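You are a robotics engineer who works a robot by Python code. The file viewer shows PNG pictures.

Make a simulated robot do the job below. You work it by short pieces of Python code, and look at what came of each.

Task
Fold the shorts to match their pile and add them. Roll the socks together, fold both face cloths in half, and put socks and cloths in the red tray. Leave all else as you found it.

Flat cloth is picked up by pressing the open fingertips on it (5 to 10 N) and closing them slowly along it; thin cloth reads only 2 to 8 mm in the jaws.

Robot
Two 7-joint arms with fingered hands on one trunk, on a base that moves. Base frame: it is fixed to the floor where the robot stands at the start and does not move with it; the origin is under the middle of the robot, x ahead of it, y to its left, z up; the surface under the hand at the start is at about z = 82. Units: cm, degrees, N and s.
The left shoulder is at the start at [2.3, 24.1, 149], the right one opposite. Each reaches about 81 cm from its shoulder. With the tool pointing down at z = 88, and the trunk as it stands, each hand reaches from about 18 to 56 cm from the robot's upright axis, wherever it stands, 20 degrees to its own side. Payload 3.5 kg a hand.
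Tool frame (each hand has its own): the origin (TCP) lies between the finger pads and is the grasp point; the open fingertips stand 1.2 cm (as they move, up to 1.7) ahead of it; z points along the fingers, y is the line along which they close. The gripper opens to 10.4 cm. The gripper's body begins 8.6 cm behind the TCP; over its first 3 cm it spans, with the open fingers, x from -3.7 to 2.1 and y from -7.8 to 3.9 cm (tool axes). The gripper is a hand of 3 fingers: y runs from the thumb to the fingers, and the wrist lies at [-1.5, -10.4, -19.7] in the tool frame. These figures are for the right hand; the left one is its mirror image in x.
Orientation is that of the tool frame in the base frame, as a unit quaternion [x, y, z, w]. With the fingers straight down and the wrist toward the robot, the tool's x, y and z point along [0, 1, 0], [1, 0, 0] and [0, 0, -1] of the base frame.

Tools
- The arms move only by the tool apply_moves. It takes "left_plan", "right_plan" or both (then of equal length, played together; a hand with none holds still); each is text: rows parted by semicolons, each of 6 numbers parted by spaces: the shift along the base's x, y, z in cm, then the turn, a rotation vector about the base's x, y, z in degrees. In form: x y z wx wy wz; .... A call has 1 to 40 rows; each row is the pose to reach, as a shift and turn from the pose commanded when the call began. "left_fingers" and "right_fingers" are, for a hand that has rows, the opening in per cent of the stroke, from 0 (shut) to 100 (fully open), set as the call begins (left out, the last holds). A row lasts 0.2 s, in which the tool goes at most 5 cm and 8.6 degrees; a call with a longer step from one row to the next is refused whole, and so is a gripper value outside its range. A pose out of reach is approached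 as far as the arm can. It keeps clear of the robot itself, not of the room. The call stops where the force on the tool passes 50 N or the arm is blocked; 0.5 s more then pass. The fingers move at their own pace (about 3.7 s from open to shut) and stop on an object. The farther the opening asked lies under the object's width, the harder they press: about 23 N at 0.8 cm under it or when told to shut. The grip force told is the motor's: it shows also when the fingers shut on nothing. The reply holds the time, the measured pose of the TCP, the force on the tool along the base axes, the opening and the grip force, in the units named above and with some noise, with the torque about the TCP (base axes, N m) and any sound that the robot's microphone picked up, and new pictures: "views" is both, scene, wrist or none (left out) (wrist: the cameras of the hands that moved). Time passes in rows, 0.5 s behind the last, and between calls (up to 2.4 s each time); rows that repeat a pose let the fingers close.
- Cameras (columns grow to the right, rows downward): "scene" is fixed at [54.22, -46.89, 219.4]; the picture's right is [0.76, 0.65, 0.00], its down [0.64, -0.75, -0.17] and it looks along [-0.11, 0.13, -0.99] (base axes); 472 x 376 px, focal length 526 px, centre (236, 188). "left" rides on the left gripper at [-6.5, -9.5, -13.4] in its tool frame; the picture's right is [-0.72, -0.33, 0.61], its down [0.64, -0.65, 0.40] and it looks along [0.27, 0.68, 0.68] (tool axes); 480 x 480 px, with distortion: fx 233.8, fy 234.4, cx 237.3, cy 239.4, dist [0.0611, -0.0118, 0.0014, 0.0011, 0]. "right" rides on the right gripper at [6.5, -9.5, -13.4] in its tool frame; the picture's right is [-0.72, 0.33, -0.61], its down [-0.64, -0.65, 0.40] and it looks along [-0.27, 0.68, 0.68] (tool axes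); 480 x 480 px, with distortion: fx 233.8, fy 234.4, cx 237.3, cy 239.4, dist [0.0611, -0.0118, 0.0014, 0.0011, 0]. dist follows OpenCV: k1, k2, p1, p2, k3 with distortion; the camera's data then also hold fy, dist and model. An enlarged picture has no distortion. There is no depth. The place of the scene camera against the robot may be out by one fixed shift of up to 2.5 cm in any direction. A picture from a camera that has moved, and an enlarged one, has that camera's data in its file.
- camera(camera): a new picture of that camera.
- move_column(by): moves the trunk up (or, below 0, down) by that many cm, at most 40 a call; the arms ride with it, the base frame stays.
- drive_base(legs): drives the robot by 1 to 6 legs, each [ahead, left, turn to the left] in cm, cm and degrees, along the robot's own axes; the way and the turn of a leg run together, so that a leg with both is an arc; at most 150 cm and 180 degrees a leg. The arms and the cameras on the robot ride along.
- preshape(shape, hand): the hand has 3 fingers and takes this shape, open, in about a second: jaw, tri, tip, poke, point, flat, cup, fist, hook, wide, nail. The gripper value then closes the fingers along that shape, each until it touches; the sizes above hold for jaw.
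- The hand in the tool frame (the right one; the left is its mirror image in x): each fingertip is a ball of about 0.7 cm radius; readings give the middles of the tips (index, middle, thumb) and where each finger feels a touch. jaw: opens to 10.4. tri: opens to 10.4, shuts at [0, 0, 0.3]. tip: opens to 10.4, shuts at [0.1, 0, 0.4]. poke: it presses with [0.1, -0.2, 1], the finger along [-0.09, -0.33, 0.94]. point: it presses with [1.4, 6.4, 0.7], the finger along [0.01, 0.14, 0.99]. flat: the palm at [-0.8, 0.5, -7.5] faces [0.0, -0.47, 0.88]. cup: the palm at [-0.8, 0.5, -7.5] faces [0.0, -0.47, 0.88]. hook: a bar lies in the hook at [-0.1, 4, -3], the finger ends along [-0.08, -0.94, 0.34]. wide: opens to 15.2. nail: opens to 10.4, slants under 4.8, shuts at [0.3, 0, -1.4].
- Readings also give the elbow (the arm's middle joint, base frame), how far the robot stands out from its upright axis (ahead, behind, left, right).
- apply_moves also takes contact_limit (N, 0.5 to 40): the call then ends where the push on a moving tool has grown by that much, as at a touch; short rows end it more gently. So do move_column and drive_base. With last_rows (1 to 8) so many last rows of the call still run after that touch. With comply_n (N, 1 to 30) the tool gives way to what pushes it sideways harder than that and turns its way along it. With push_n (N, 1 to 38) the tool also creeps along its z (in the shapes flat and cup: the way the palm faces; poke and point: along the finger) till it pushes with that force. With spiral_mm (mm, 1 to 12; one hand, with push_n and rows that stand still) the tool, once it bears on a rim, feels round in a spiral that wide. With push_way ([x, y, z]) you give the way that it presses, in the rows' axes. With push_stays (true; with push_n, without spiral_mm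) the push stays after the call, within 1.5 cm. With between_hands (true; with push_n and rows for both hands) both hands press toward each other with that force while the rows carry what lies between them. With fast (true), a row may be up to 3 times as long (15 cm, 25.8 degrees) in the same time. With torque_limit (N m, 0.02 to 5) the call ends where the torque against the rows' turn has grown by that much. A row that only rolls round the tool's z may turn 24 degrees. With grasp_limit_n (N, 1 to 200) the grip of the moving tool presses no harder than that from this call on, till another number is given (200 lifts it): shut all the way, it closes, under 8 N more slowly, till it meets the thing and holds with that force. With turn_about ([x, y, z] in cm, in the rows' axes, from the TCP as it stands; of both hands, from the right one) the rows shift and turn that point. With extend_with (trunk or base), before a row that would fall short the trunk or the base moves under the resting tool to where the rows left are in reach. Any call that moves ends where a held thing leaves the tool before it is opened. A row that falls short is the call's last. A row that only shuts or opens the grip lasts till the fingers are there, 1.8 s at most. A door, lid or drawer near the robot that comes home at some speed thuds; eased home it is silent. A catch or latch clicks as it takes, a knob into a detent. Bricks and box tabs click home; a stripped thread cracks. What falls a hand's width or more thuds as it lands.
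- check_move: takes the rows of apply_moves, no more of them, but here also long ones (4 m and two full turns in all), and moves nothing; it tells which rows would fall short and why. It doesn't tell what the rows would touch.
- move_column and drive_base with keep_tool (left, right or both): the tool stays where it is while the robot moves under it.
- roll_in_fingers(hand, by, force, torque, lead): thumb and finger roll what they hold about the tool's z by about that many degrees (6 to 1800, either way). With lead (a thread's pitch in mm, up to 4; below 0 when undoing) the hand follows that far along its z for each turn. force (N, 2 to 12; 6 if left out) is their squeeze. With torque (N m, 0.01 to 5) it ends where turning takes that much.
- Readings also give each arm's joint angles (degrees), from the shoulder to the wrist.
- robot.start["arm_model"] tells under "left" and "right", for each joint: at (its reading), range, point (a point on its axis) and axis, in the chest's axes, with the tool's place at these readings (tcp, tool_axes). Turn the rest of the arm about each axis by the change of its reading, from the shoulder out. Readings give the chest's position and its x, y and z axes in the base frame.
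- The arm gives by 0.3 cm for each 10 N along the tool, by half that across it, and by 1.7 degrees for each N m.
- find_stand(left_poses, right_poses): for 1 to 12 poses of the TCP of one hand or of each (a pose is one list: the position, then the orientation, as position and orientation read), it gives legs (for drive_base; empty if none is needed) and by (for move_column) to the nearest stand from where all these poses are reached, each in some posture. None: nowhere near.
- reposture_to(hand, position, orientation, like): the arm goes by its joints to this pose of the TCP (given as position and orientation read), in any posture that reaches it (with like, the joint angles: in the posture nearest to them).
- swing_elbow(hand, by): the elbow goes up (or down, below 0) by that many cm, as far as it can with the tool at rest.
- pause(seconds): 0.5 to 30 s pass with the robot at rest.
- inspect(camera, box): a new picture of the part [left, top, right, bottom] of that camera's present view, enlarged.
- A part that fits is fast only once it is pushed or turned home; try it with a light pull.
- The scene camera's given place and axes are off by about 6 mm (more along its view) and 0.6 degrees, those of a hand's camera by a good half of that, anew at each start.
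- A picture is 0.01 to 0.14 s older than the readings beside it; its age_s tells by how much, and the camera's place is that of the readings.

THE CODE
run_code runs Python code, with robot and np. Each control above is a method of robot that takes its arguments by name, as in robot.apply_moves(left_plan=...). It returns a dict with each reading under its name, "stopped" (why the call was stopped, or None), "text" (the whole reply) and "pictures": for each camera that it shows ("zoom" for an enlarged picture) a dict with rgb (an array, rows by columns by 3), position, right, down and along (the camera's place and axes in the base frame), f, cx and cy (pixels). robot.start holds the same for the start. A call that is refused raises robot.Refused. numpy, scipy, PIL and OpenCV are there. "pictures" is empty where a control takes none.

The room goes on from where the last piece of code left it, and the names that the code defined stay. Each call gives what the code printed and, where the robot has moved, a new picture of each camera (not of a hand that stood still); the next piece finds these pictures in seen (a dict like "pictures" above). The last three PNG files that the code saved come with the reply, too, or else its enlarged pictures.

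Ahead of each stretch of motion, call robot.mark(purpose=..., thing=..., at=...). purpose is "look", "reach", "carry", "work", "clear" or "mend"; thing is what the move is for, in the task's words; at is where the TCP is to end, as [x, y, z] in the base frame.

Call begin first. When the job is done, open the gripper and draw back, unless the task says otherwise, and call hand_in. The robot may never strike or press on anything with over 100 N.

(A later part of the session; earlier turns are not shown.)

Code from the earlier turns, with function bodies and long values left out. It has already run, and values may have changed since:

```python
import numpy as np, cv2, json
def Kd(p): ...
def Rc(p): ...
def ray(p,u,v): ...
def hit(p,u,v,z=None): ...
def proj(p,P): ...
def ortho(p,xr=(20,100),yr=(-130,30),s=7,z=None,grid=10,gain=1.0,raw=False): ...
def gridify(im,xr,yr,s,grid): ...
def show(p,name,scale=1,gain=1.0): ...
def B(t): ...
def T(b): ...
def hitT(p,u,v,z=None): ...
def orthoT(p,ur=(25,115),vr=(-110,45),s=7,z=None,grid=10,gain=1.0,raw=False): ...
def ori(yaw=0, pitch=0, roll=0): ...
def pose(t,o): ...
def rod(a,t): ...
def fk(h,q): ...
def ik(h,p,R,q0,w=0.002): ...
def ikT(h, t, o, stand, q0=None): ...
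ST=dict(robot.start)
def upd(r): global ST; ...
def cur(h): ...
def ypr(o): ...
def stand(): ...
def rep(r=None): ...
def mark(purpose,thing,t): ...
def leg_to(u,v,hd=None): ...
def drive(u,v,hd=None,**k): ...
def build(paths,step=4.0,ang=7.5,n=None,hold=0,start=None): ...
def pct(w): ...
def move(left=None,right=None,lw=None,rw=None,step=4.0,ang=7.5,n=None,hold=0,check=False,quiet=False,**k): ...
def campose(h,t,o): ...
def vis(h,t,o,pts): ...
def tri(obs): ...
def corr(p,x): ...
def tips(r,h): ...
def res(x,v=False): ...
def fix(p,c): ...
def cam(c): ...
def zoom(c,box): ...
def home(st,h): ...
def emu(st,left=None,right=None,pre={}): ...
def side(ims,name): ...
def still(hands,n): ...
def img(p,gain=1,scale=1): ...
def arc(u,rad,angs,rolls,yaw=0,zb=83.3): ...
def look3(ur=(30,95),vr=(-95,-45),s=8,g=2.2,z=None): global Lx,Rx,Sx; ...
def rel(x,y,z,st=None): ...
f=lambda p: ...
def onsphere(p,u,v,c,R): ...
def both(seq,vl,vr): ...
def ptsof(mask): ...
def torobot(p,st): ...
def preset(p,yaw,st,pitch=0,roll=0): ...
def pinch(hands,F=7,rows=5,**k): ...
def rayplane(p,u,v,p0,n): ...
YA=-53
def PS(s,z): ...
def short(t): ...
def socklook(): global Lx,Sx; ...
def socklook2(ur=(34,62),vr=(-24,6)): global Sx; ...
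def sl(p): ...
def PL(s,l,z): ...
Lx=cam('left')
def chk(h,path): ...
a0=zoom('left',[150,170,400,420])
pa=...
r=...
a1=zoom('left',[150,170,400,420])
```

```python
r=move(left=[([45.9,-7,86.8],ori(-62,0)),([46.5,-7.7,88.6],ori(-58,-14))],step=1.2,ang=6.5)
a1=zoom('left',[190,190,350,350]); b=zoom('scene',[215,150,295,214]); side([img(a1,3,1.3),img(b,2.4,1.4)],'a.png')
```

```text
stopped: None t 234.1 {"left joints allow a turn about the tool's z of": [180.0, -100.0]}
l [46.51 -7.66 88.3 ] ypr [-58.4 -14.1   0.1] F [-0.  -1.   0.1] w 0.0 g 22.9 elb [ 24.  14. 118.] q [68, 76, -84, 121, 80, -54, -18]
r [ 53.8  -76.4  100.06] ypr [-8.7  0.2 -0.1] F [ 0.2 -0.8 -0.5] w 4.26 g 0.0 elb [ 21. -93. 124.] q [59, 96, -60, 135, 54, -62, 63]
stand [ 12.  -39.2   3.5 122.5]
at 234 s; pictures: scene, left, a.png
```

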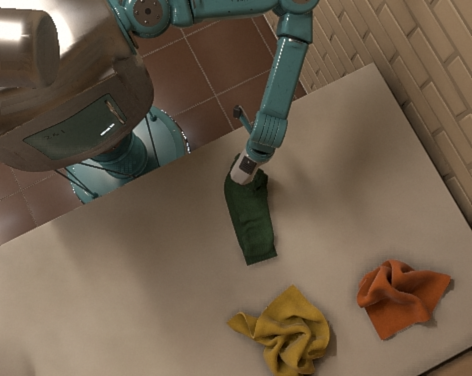

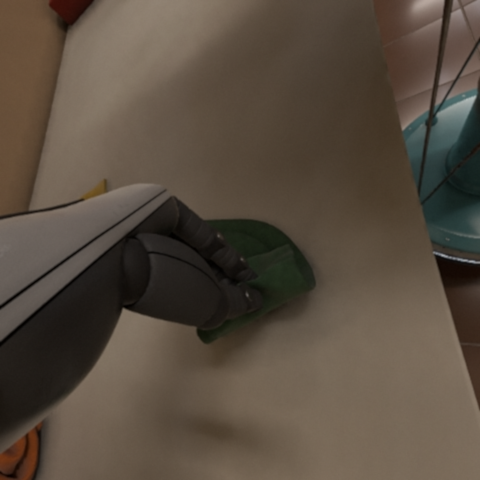

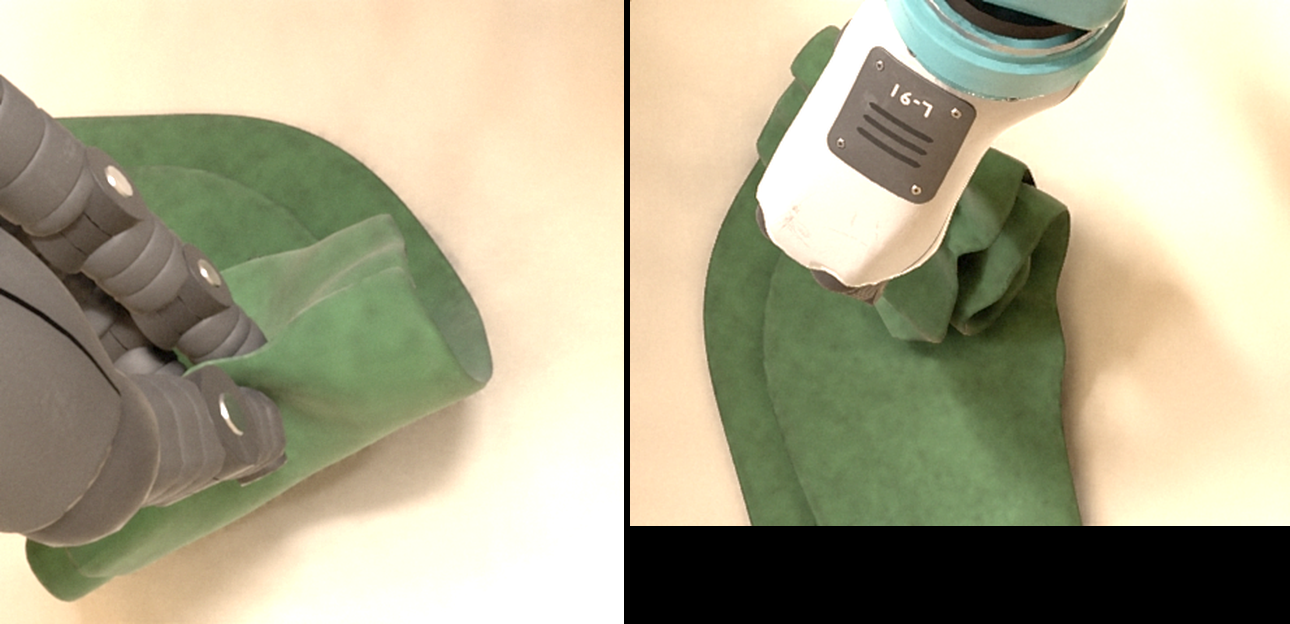

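```python
Sx=zoom('scene',[190,110,310,290]); orthoT(Sx,ur=(38,72),vr=(-26,4),s=16,gain=2.0,grid=5,z=82.8).save('o1.png')
pa=[([47.6,-8.4,90.2],ori(-48,-34)),([51.5,-10.3,90.5],ori(-24,-60)),([54.6,-11.3,87.6],ori(-6,-72))]
r=move(left=pa,step=1.5,ang=6.5,check=True)
if 'every' in r['text']: r=move(left=pa,step=1.5,ang=6.5)
Lx=cam('left'); a1=zoom('left',[130,130,400,400]); b=zoom('scene',[190,130,330,290]); side([img(a1,3,1.3),img(b,2.4,1.4)],'a.png')
```

```text
rows 13 every row is in reach
left fingertips at the last pose, as now bent (base frame): [[45.5, -31.9, 86.7], [46.4, -30.5, 87.1], [45.5, -31.3, 88.2]]
stopped: None t 237.1 {"left joints allow a turn about the tool's z of": [20.0, -50.0]}
l [ 54.55 -11.35  87.63] ypr [ -6.3 -72.   -0.3] F [ 0.2 -5.8  3.2] w 0.0 g 22.9 elb [ 44.  -7. 112.] q [77, 17, -89, 34, 88, -107, 9]
r [ 53.81 -76.42 100.05] ypr [-8.7  0.4 -0.1] F [-0.1 -0.5 -1.2] w 4.26 g 0.0 elb [ 21. -93. 124.] q [58, 96, -60, 135, 54, -62, 63]
stand [ 12.  -39.2   3.5 122.6]
at 237 s; pictures: scene, left, o1.png, a.png
```

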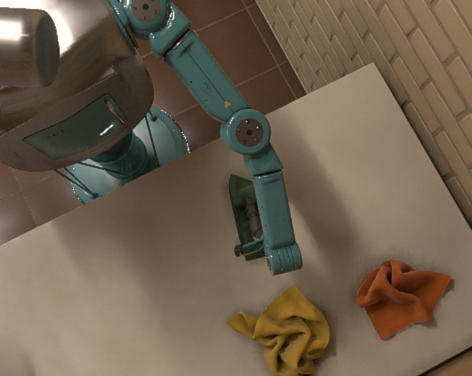

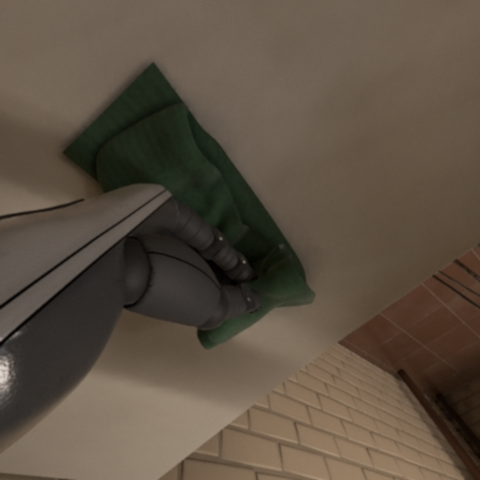

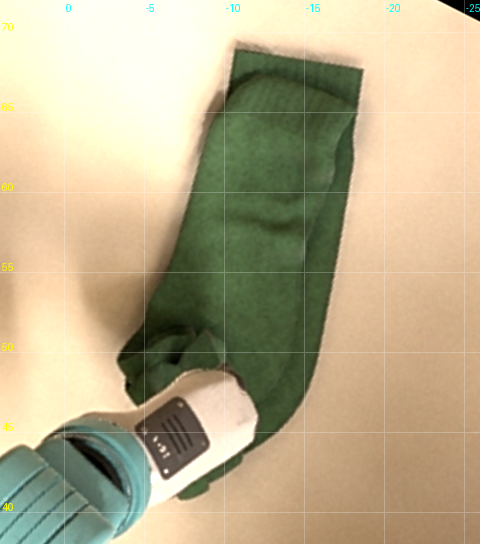

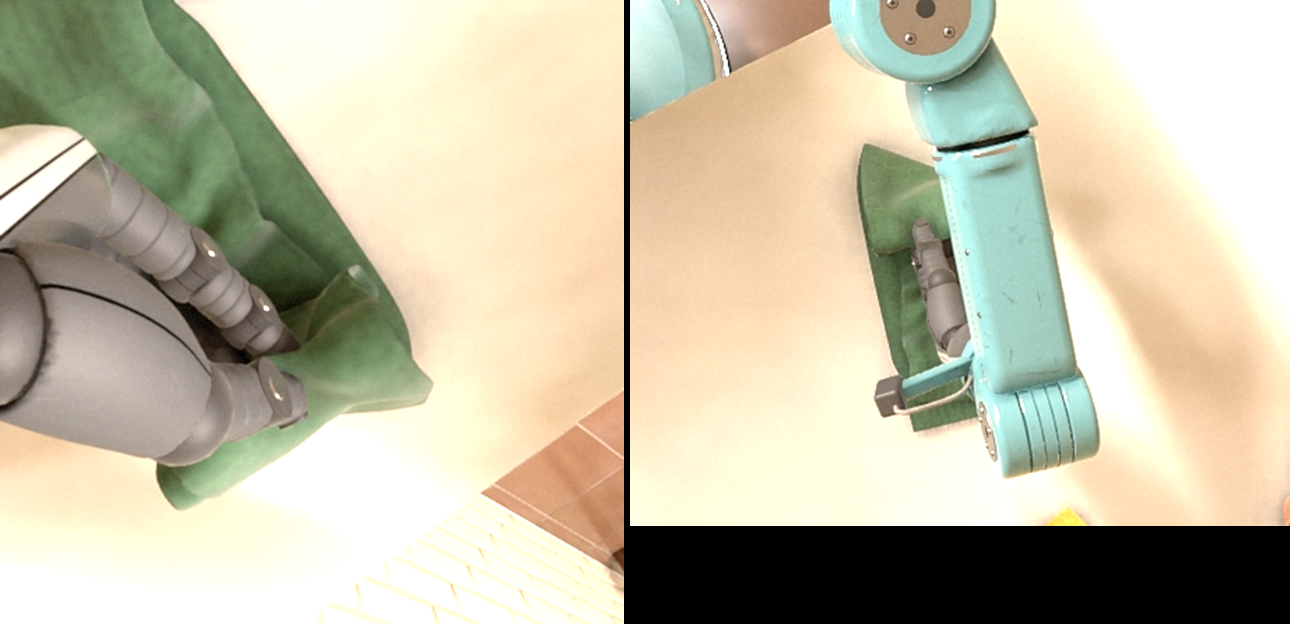

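```python
mark('clear','socks',[51,-11,93])
r=move(left=[([55,-11.5,87.5],ori(-8,-69))],n=3,lw=2.0,quiet=True)
pa=[([57.3,-11.9,88.6],ori(-9,-58)),([57,-12,93],ori(-10,-28)),([50,-10.5,93.5],ori(-14,6))]
r=move(left=pa,step=2.2,check=True)
if 'every' in r['text']: r=move(left=pa,step=2.2,lw=7)
socklook2(ur=(40,72),vr=(-27,3))
```

```text
rows 11 every row is in reach
left fingertips at the last pose, as now bent (base frame): [[43.2, -30.5, 93.3], [44.2, -29.2, 93.3], [40.7, -28.0, 93.0]]
stopped: None t 241.3 {"left joints allow a turn about the tool's z of": [230.0, -110.0]}
l [ 50.07 -10.48  93.5 ] ypr [-14.1   5.9   0.1] F [ 0.3  0.6 -0.1] w 6.86 g 0.1 elb [ 21.  15. 119.] q [64, 82, -82, 139, 32, -49, 59]
r [ 53.85 -76.43 100.02] ypr [-8.7  0.2 -0.1] F [-0.   0.1 -1.4] w 4.26 g 0.1 elb [ 21. -93. 124.] q [58, 96, -60, 135, 54, -62, 63]
stand [ 12.  -39.2   3.5 122.6]
at 241 s; pictures: scene, left, a.png, o1.png
```

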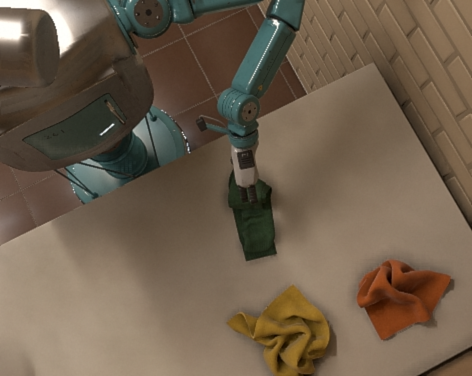

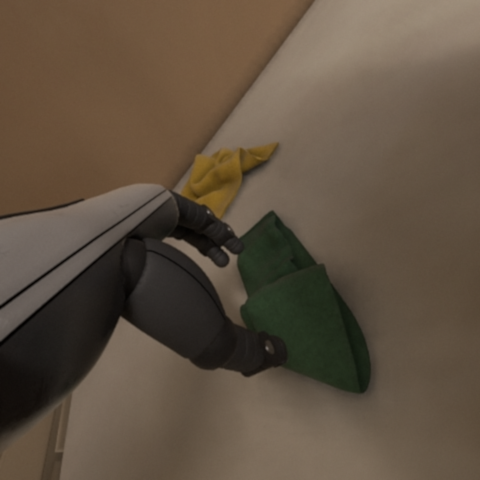

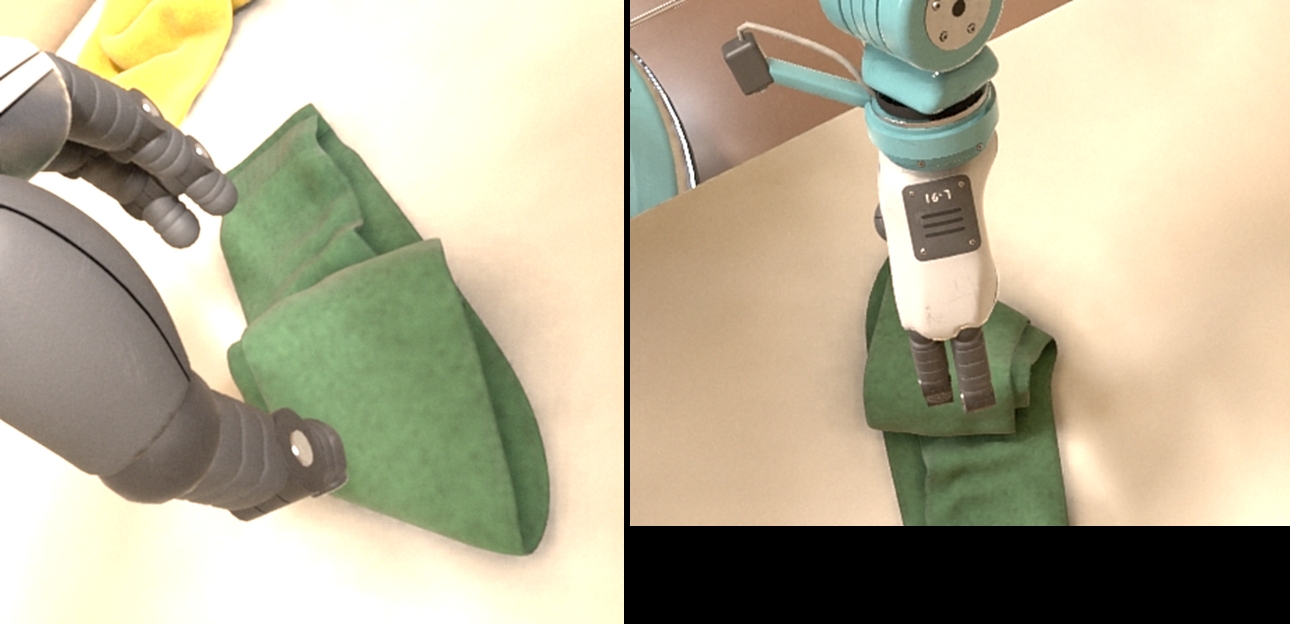

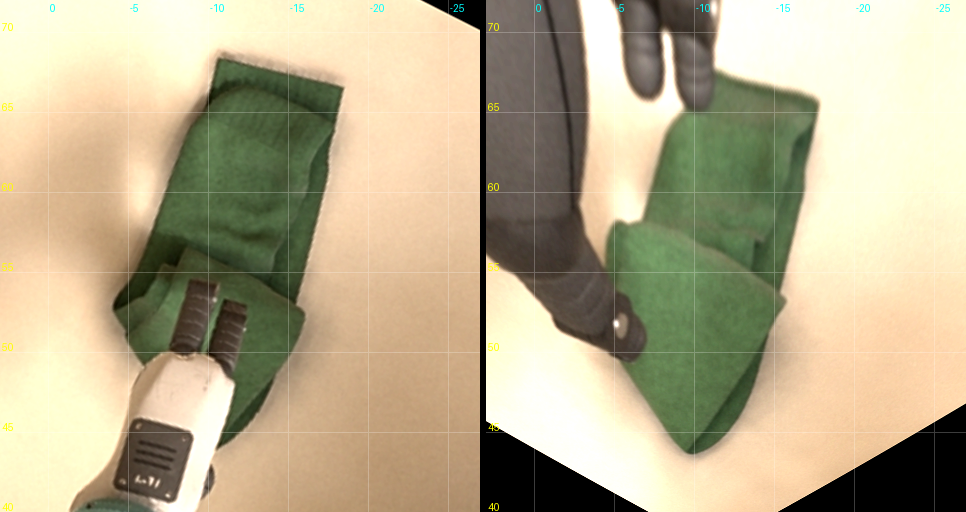

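```python
YB=-18; e_=np.array([np.cos(np.radians(YB)),np.sin(np.radians(YB)),0]); m_=np.array([-e_[1],e_[0],0]); F0=np.array([54.5,-12,0])
def PE(e,m,z): return F0+e_*e+m_*m+[0,0,z]
def tcp_for(ef,zf,w,m,zt=82.95):
    """finger ball centre at (ef,zf), thumb ball centre at height zt, opening w"""
    D=w+1.4; pit=np.degrees(np.arcsin((zf-zt)/D)); c,s_=np.cos(np.radians(pit)),np.sin(np.radians(pit))
    mid=np.array([ef-D/2*c,zf-D/2*s_]); t=mid-0.35*np.array([s_,-c])
    return PE(t[0],m,t[1]),ori(YB,pit)
ws=np.linspace(5.8,1.2,5)
seq=[tcp_for(-3.0,84.55,w,1.0) for w in ws]
print([(p.round(1),ypr(o).round(0)) for p,o in seq])
tum=[(PE(-3.8,1,86.3),ori(YB,18)),(PE(-1.8,1,88.8),ori(YB,-15)),(PE(2,1,89.3),ori(YB,-50)),(PE(4.5,1,87.3),ori(YB,-70))]
r=move(left=[(seq[0][0]+[0,0,4],seq[0][1])]+seq+tum,step=1.5,ang=6.5,check=True)
```

```text
[(array([48.5, -9. , 84.1]), array([-18.,  13.,  -0.])), (array([49.1, -9.2, 84.1]), array([-18.,  15.,   0.])), (array([49.6, -9.4, 84.1]), array([-18.,  19.,   0.])), (array([50.2, -9.6, 84.1]), array([-18.,  25.,  -0.])), (array([50.8, -9.7, 84. ]), array([-18.,  38.,  -0.]))]
rows 28 left hand would fall short: row 28 (row 28: the arm is stretched; short by 0.9 cm and 4.0 degrees; the last pose is in reach with the trunk moved by -15.0 cm; with extend_with the robot looks for a place from which the rows are in reach)
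left fingertips at the last pose, as now bent (base frame): [[50.1, -35.4, 83.2], [51.2, -34.2, 83.2], [48.3, -33.2, 91.2]]
at 241 s; pictures: scene
```

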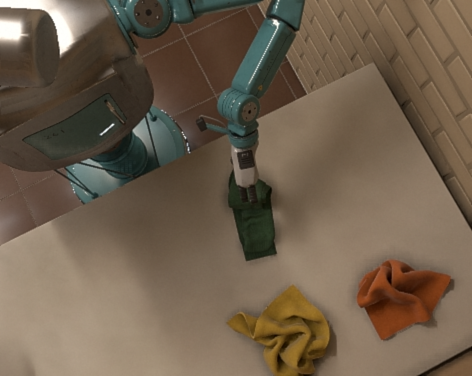

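```python
seq=[tcp_for(-3.0,84.55,w,1.0,zt=83.02) for w in np.linspace(5.8,1.1,5)]
mark('reach','socks',seq[0][0])
r=move(left=[(seq[0][0]+[0,0,3.5],seq[0][1]),seq[0]],step=1.5,lw=5.8)
a0=zoom('left',[150,170,400,420])
mark('work','socks',seq[-1][0])
r=move(left=seq[1:],n=8,lw=1.3); print(ST['left_fingertips'])
a1=zoom('left',[150,170,400,420]); side([img(a0,3,1.3),img(a1,3,1.3)],'a.png'); img(zoom('scene',[210,160,300,270]),2.4,1.6).save('b.png')
```

```text
stopped: None t 243.1 {"left joints allow a turn about the tool's z of": [20.0, -120.0]}
l [48.51 -9.06 84.16] ypr [-18.   12.5  -0. ] F [0.1 1.  1.2] w 5.74 g 0.0 elb [ 20.  14. 116.] q [47, 80, -87, 128, -8, -31, 81]
r [ 53.8  -76.43 100.05] ypr [-8.7  0.2 -0.1] F [-0.4  0.4 -1.3] w 4.26 g 0.1 elb [ 21. -93. 124.] q [58, 96, -60, 135, 54, -62, 63]
stand [ 12.  -39.2   3.5 122.6]
stopped: None t 245.2 {"left joints allow a turn about the tool's z of": [50.0, -160.0]}
l [50.76 -9.71 84.03] ypr [-18.1  37.8   0. ] F [-0.6  3.   0. ] w 1.06 g 1.5 elb [ 19.  14. 113.] q [30, 75, -84, 116, -75, -41, 134]
r [ 53.8  -76.42 100.05] ypr [-8.7  0.2 -0.1] F [-0.1  0.2 -1.4] w 4.26 g 0.1 elb [ 21. -93. 124.] q [59, 96, -60, 135, 54, -62, 63]
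stand [ 12.  -39.2   3.5 122.5]
[[-0.62, 1.11, 0.45], [1.14, 1.08, 0.4], [-0.1, -1.38, 0.4]]
at 247 s; pictures: scene, left, a.png, b.png
```

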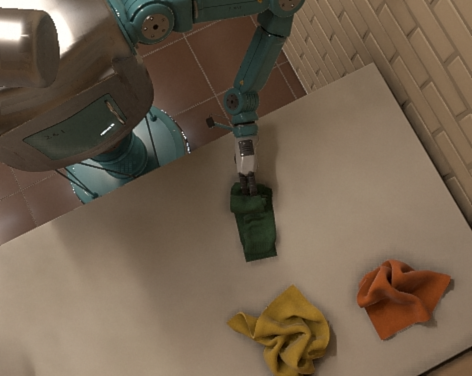

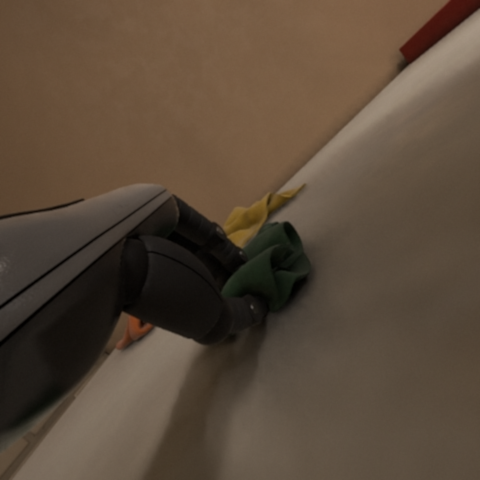

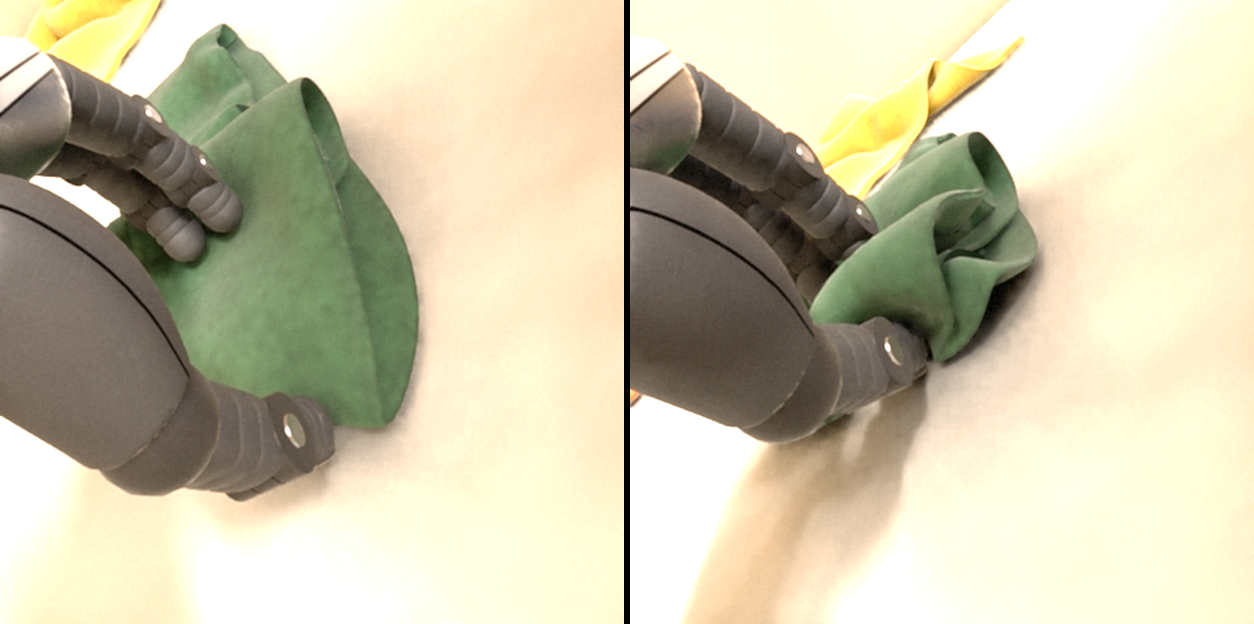

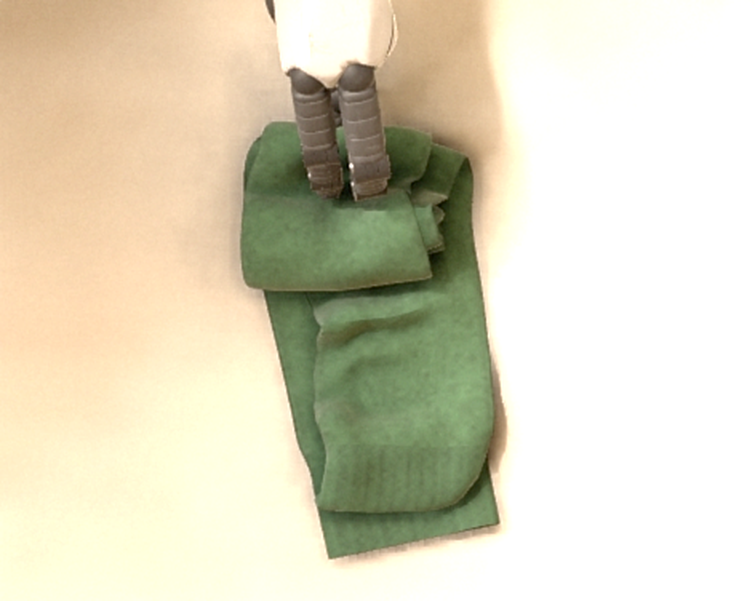

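```python
tum=[(PE(-4.4,1,86.0),ori(YB,20)),(PE(-3.6,1.1,88.6),ori(-16,-14)),(PE(0,1.4,89.3),ori(-13,-48)),(PE(3.0,1.6,87.4),ori(-10,-70))]
mark('work','socks',tum[-1][0])
r=move(left=tum,step=1.5,ang=6.5,check=True)
if 'every' in r['text']:
    r=move(left=tum,step=1.5,ang=6.5,lw=0.3)
    a1=zoom('left',[130,130,400,400]); b=zoom('scene',[210,160,300,280]); side([img(a1,3,1.3),img(b,2.4,1.4)],'a.png')
```

```text
rows 17 left hand would fall short: row 17 (row 17: the arm is stretched; short by 0.5 cm and 2.0 degrees; the last pose is in reach with the trunk moved by -10.0 cm; with extend_with the robot looks for a place from which the rows are in reach)
left fingertips at the last pose, as now bent (base frame): [[48.7, -33.4, 86.2], [49.6, -32.0, 86.2], [48.3, -32.6, 88.6]]
at 248 s; pictures: scene
```

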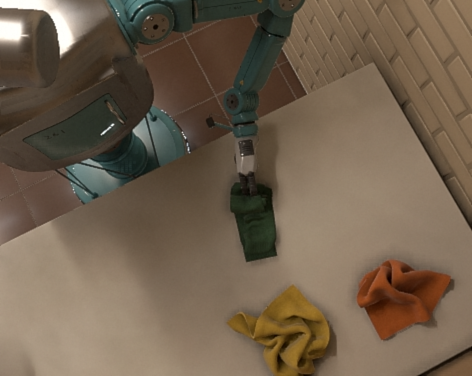

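```python
tum=[(PE(-5.6,1,86.0),ori(YB,20)),(PE(-5.6,1.1,88.6),ori(-16,-14)),(PE(-1.6,1.4,89.3),ori(-13,-48)),(PE(1.7,1.6,87.4),ori(-10,-70))]
mark('work','socks',tum[-1][0])
r=move(left=tum,step=1.5,ang=6.5,check=True)
if 'every' in r['text']:
    r=move(left=tum,step=1.5,ang=6.5,lw=0.3)
    a1=zoom('left',[130,130,400,400]); b=zoom('scene',[210,160,300,280]); side([img(a1,3,1.3),img(b,2.4,1.4)],'a.png')
```

```text
rows 17 every row is in reach
left fingertips at the last pose, as now bent (base frame): [[47.7, -32.5, 86.2], [48.6, -31.1, 86.2], [47.3, -31.7, 88.6]]
stopped: None t 252.5 {"left joints allow a turn about the tool's z of": [0.0, -40.0]}
l [ 56.41 -11.01  87.46] ypr [-10. -70.  -0.] F [ 1.  -5.8  3. ] w 0.2 g 0.6 elb [ 45. -11. 113.] q [78, 9, -92, 20, 87, -105, -2]
r [ 53.8  -76.37 100.06] ypr [-8.7  0.3 -0.2] F [ 0.4  0.1 -0.6] w 4.26 g 0.0 elb [ 21. -93. 124.] q [59, 96, -60, 135, 54, -62, 63]
stand [ 12.  -39.2   3.5 122.5]
at 252 s; pictures: scene, left, a.png
```

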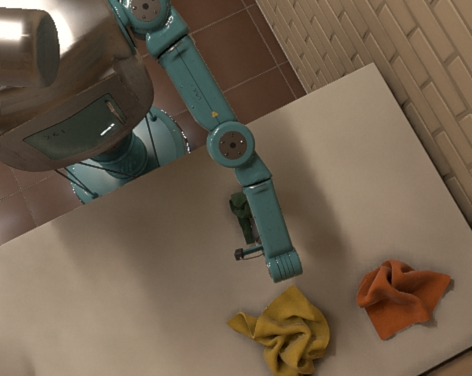

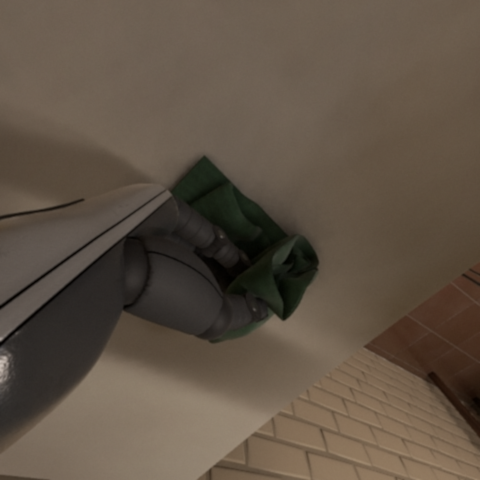

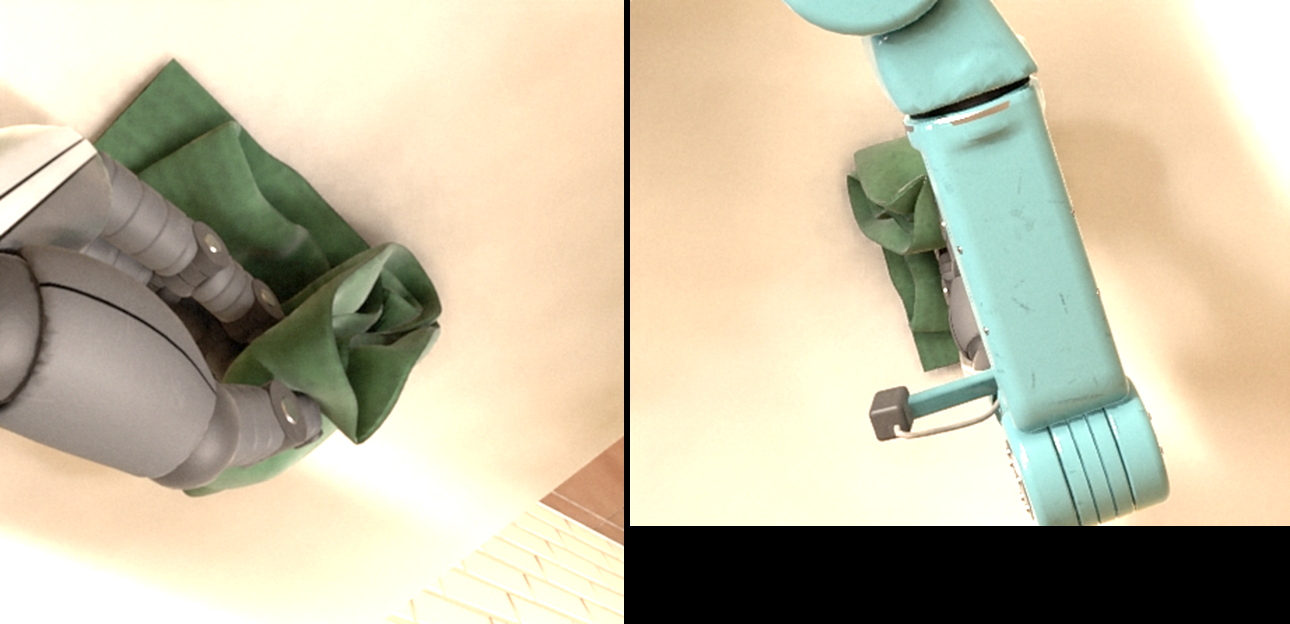

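```python
mark('clear','socks',PE(-2,1.5,94))
r=move(left=[(PE(2.4,1.6,86.3),ori(-10,-66))],n=2,quiet=True)
r=move(left=[(PE(2.8,1.6,86.7),ori(-10,-63))],n=3,lw=2.2,quiet=True)
pa=[(PE(5.3,1.6,88.2),ori(-10,-50)),(PE(4.5,1.6,93.5),ori(-12,-24)),(PE(-3,1.5,94.5),ori(-14,6))]
r=move(left=pa,step=2.2,check=True)
if 'every' in r['text']: r=move(left=pa,step=2.2,lw=7)
socklook2(ur=(40,72),vr=(-27,3))
```

```text
rows 10 every row is in reach
left fingertips at the last pose, as now bent (base frame): [[45.5, -30.6, 94.3], [46.6, -29.2, 94.3], [42.9, -27.9, 94.0]]
stopped: None t 257.3 {"left joints allow a turn about the tool's z of": [220.0, -110.0]}
l [52.12 -9.64 94.54] ypr [-14.    6.3   0.2] F [ 0.4  0.8 -0.3] w 6.86 g 0.0 elb [ 22.  15. 119.] q [74, 81, -88, 135, 38, -48, 55]
r [ 53.81 -76.44 100.04] ypr [-8.7  0.2 -0.1] F [ 1.3  0.3 -0.3] w 4.26 g 0.1 elb [ 21. -93. 124.] q [59, 96, -60, 135, 54, -62, 63]
stand [ 12.  -39.2   3.5 122.5]
at 257 s; pictures: scene, left, a.png, o1.png
```

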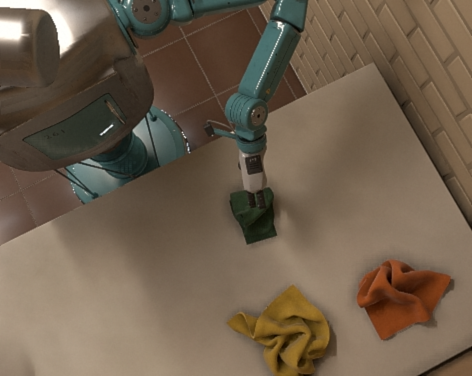

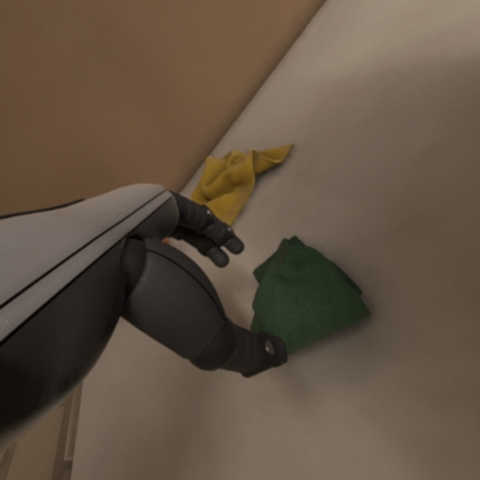

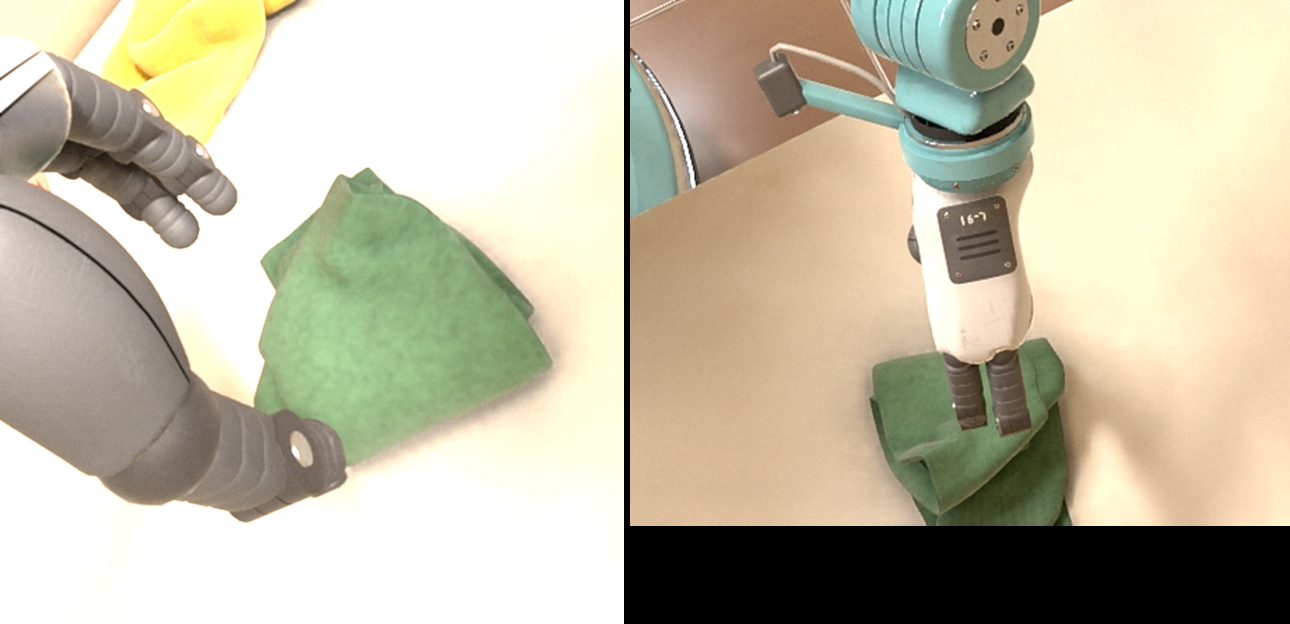

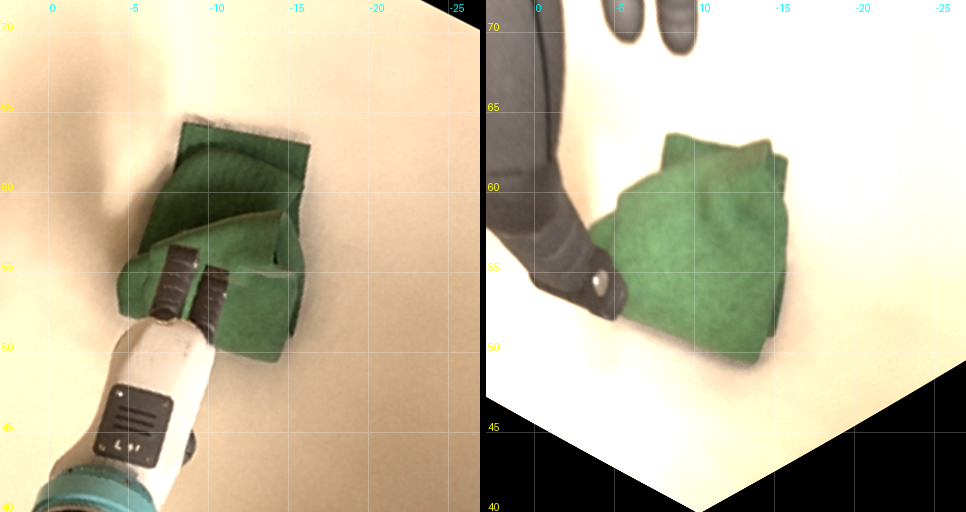

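```python
YB=-16; e_=np.array([np.cos(np.radians(YB)),np.sin(np.radians(YB)),0]); m_=np.array([-e_[1],e_[0],0]); F0=np.array([56.8,-11.2,0])
seq=[tcp_for(-2.4,zf,w,0,zt=83.03) for w,zf in zip(np.linspace(4.3,1.5,4),np.linspace(85.4,84.8,4))]
print([(p.round(1),ypr(o).round(0)) for p,o in seq])
tum=[(PE(-7.0,0,85.8),ori(YB,22)),(PE(-8.2,0,88.4),ori(YB,-12)),(PE(-4.2,0,89.6),ori(-14,-47)),(PE(-0.6,0,87.8),ori(-13,-69))]
r=move(left=[(seq[0][0]+[0,0,4],seq[0][1])]+seq+tum,step=1.5,ang=6.5,check=True)
if 'every' in r['text']:
    mark('reach','socks',seq[0][0])
    r=move(left=[(seq[0][0]+[0,0,4.5],seq[0][1]),seq[0]],step=1.5,lw=4.3,quiet=True)
    mark('work','socks',tum[-1][0])
    r=move(left=seq[1:],n=5,lw=1.5); print(ST['left_fingertips'])
    a0=zoom('left',[150,170,400,420])
    r=move(left=tum,step=1.5,ang=6.5,lw=0.5)
    a1=zoom('left',[130,130,400,400]); b=zoom('scene',[210,160,300,280]); side([img(a0,3,1.3),img(a1,3,1.3)],'a.png'); img(b,2.4,1.4).save('b.png')
```

```text
[(array([51.9, -9.8, 84.5]), array([-16.,  25.,   0.])), (array([52.3, -9.9, 84.4]), array([-16.,  27.,  -0.])), (array([ 52.7, -10. ,  84.3]), array([-16.,  31.,   0.])), (array([ 53.2, -10.2,  84.2]), array([-16.,  38.,   0.]))]
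rows 26 every row is in reach
left fingertips at the last pose, as now bent (base frame): [[48.2, -33.0, 83.7], [49.2, -31.6, 83.7], [46.2, -30.8, 91.7]]
stopped: None t 261.1 {"left joints allow a turn about the tool's z of": [80.0, -160.0]}
l [ 53.09 -10.12  84.29] ypr [-16.1  37.5   0.3] F [-1.2  3.3  2.3] w 1.39 g 6.0 elb [ 21.  13. 112.] q [40, 72, -91, 116, -67, -43, 130]
r [ 53.78 -76.43 100.05] ypr [-8.7  0.4 -0.1] F [ 0.8 -0.1  0. ] w 4.26 g 0.0 elb [ 21. -93. 124.] q [59, 96, -60, 135, 54, -62, 63]
stand [ 12.  -39.2   3.5 122.5]
[[-0.54, 1.22, 0.26], [1.07, 1.3, 0.47], [-0.12, -0.99, 0.07]]
stopped: None t 265.9 {"left joints allow a turn about the tool's z of": [10.0, -60.0]}
l [ 56.24 -11.02  87.65] ypr [-12.7 -68.8   0.7] F [ 0.1 -5.5  3.1] w 0.4 g 0.5 elb [ 45.  -9. 114.] q [80, 14, -97, 32, 91, -103, 2]
r [ 53.8  -76.36 100.07] ypr [-8.7  0.4 -0.1] F [ 0.2  0.1 -0.5] w 4.26 g 0.1 elb [ 21. -93. 124.] q [59, 96, -60, 135, 54, -62, 63]
stand [ 12.  -39.2   3.5 122.4]
at 266 s; pictures: scene, left, a.png, b.png
```

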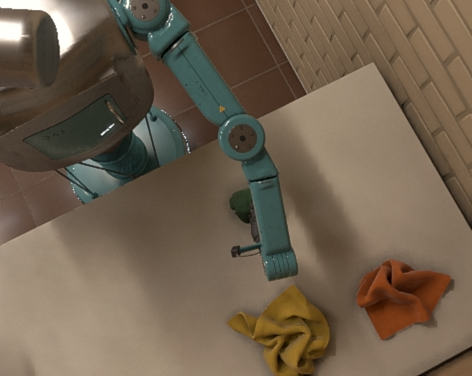

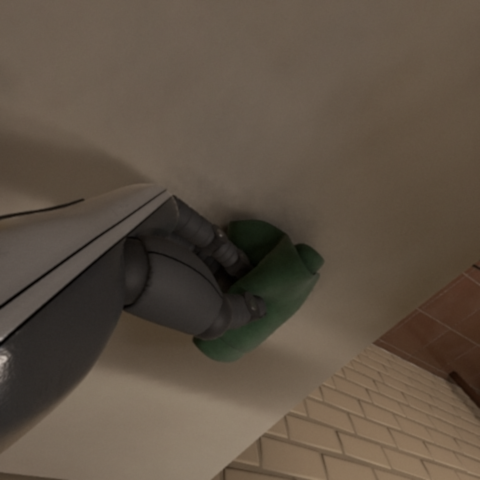

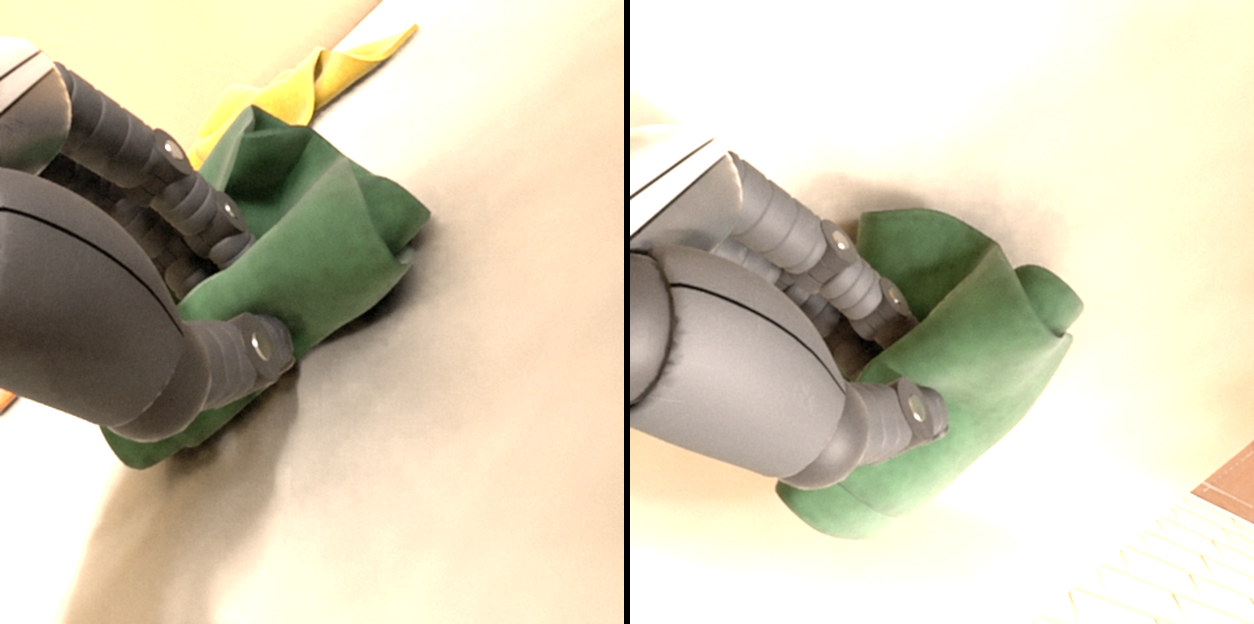

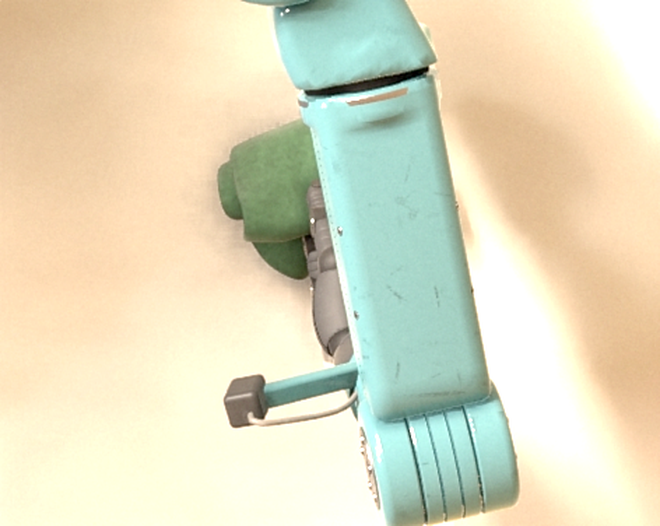

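```python
mark('clear','socks',PE(-6,0,96))
r=move(left=[(PE(0.4,0,86.9),ori(-13,-66))],n=2,quiet=True)
r=move(left=[(PE(0.8,0,87.3),ori(-13,-63))],n=3,lw=2.4,quiet=True)
pa=[(PE(3.4,0,88.8),ori(-13,-50)),(PE(2.5,0,94.5),ori(-13,-24)),(PE(-4,0,96),ori(-14,0))]
r=move(left=pa,step=2.2,check=True)
if 'every' in r['text']: r=move(left=pa,step=2.2,lw=4)
socklook2(ur=(40,72),vr=(-27,3))
```

```text
rows 9 every row is in reach
left fingertips at the last pose, as now bent (base frame): [[46.1, -31.4, 95.6], [47.1, -30.1, 95.6], [43.4, -28.6, 95.7]]
stopped: None t 271.6 {"left joints allow a turn about the tool's z of": [210.0, -120.0]}
l [ 52.93 -10.19  95.98] ypr [-14.1   0.6  -0.1] F [ 0.2 -0.   0.3] w 3.7 g 0.0 elb [ 24.  14. 120.] q [82, 77, -89, 132, 51, -55, 49]
r [ 53.81 -76.44 100.05] ypr [-8.8  0.2 -0.1] F [ 0.5 -1.4 -0.4] w 4.26 g 0.0 elb [ 21. -93. 124.] q [59, 96, -60, 135, 54, -62, 63]
stand [ 12.  -39.2   3.5 122.5]
at 272 s; pictures: scene, left, a.png, o1.png
```

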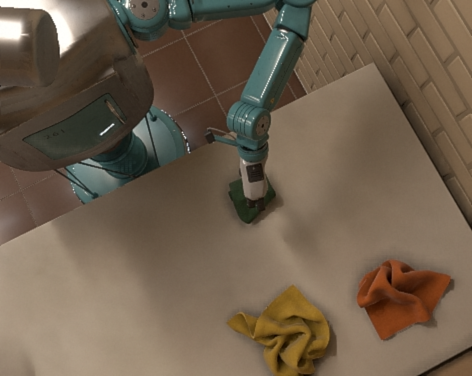

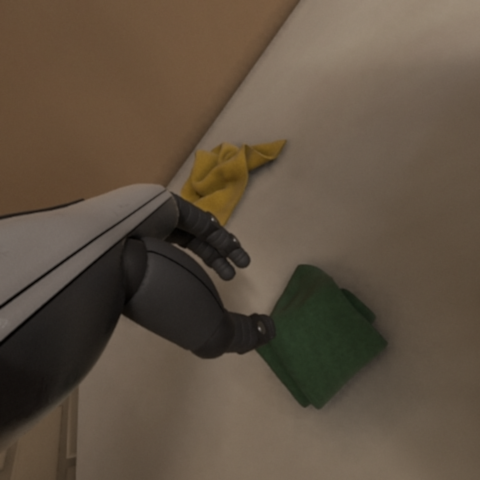

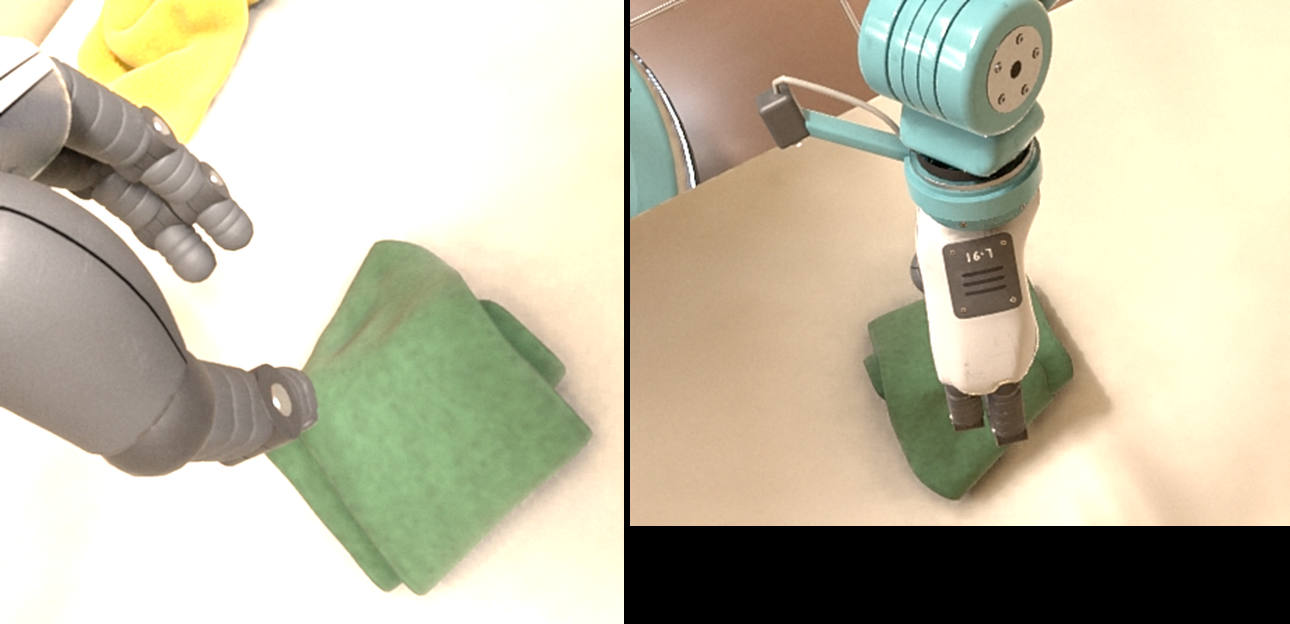

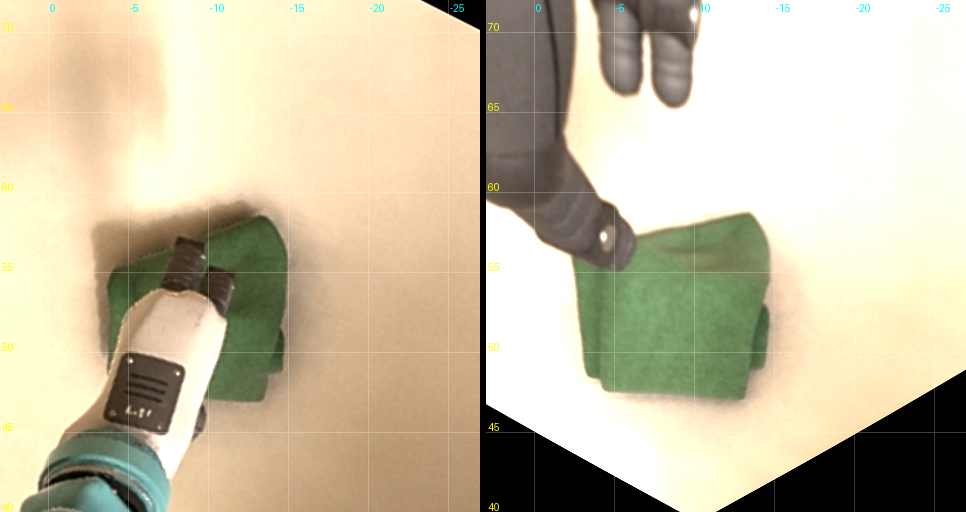

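```python
zy=zoom('scene',[220,276,345,376]); zo=zoom('scene',[345,250,465,346])
img(zy,1.5,2).save('a.png'); img(zo,1.7,2).save('b.png')
Sx=zoom('scene',[216,240,472,376]); orthoT(Sx,ur=(70,110),vr=(-35,35),s=14,gain=1.5,grid=5,z=83).save('o1.png')
```

```text
at 272 s; pictures: a.png, b.png, o1.png
```

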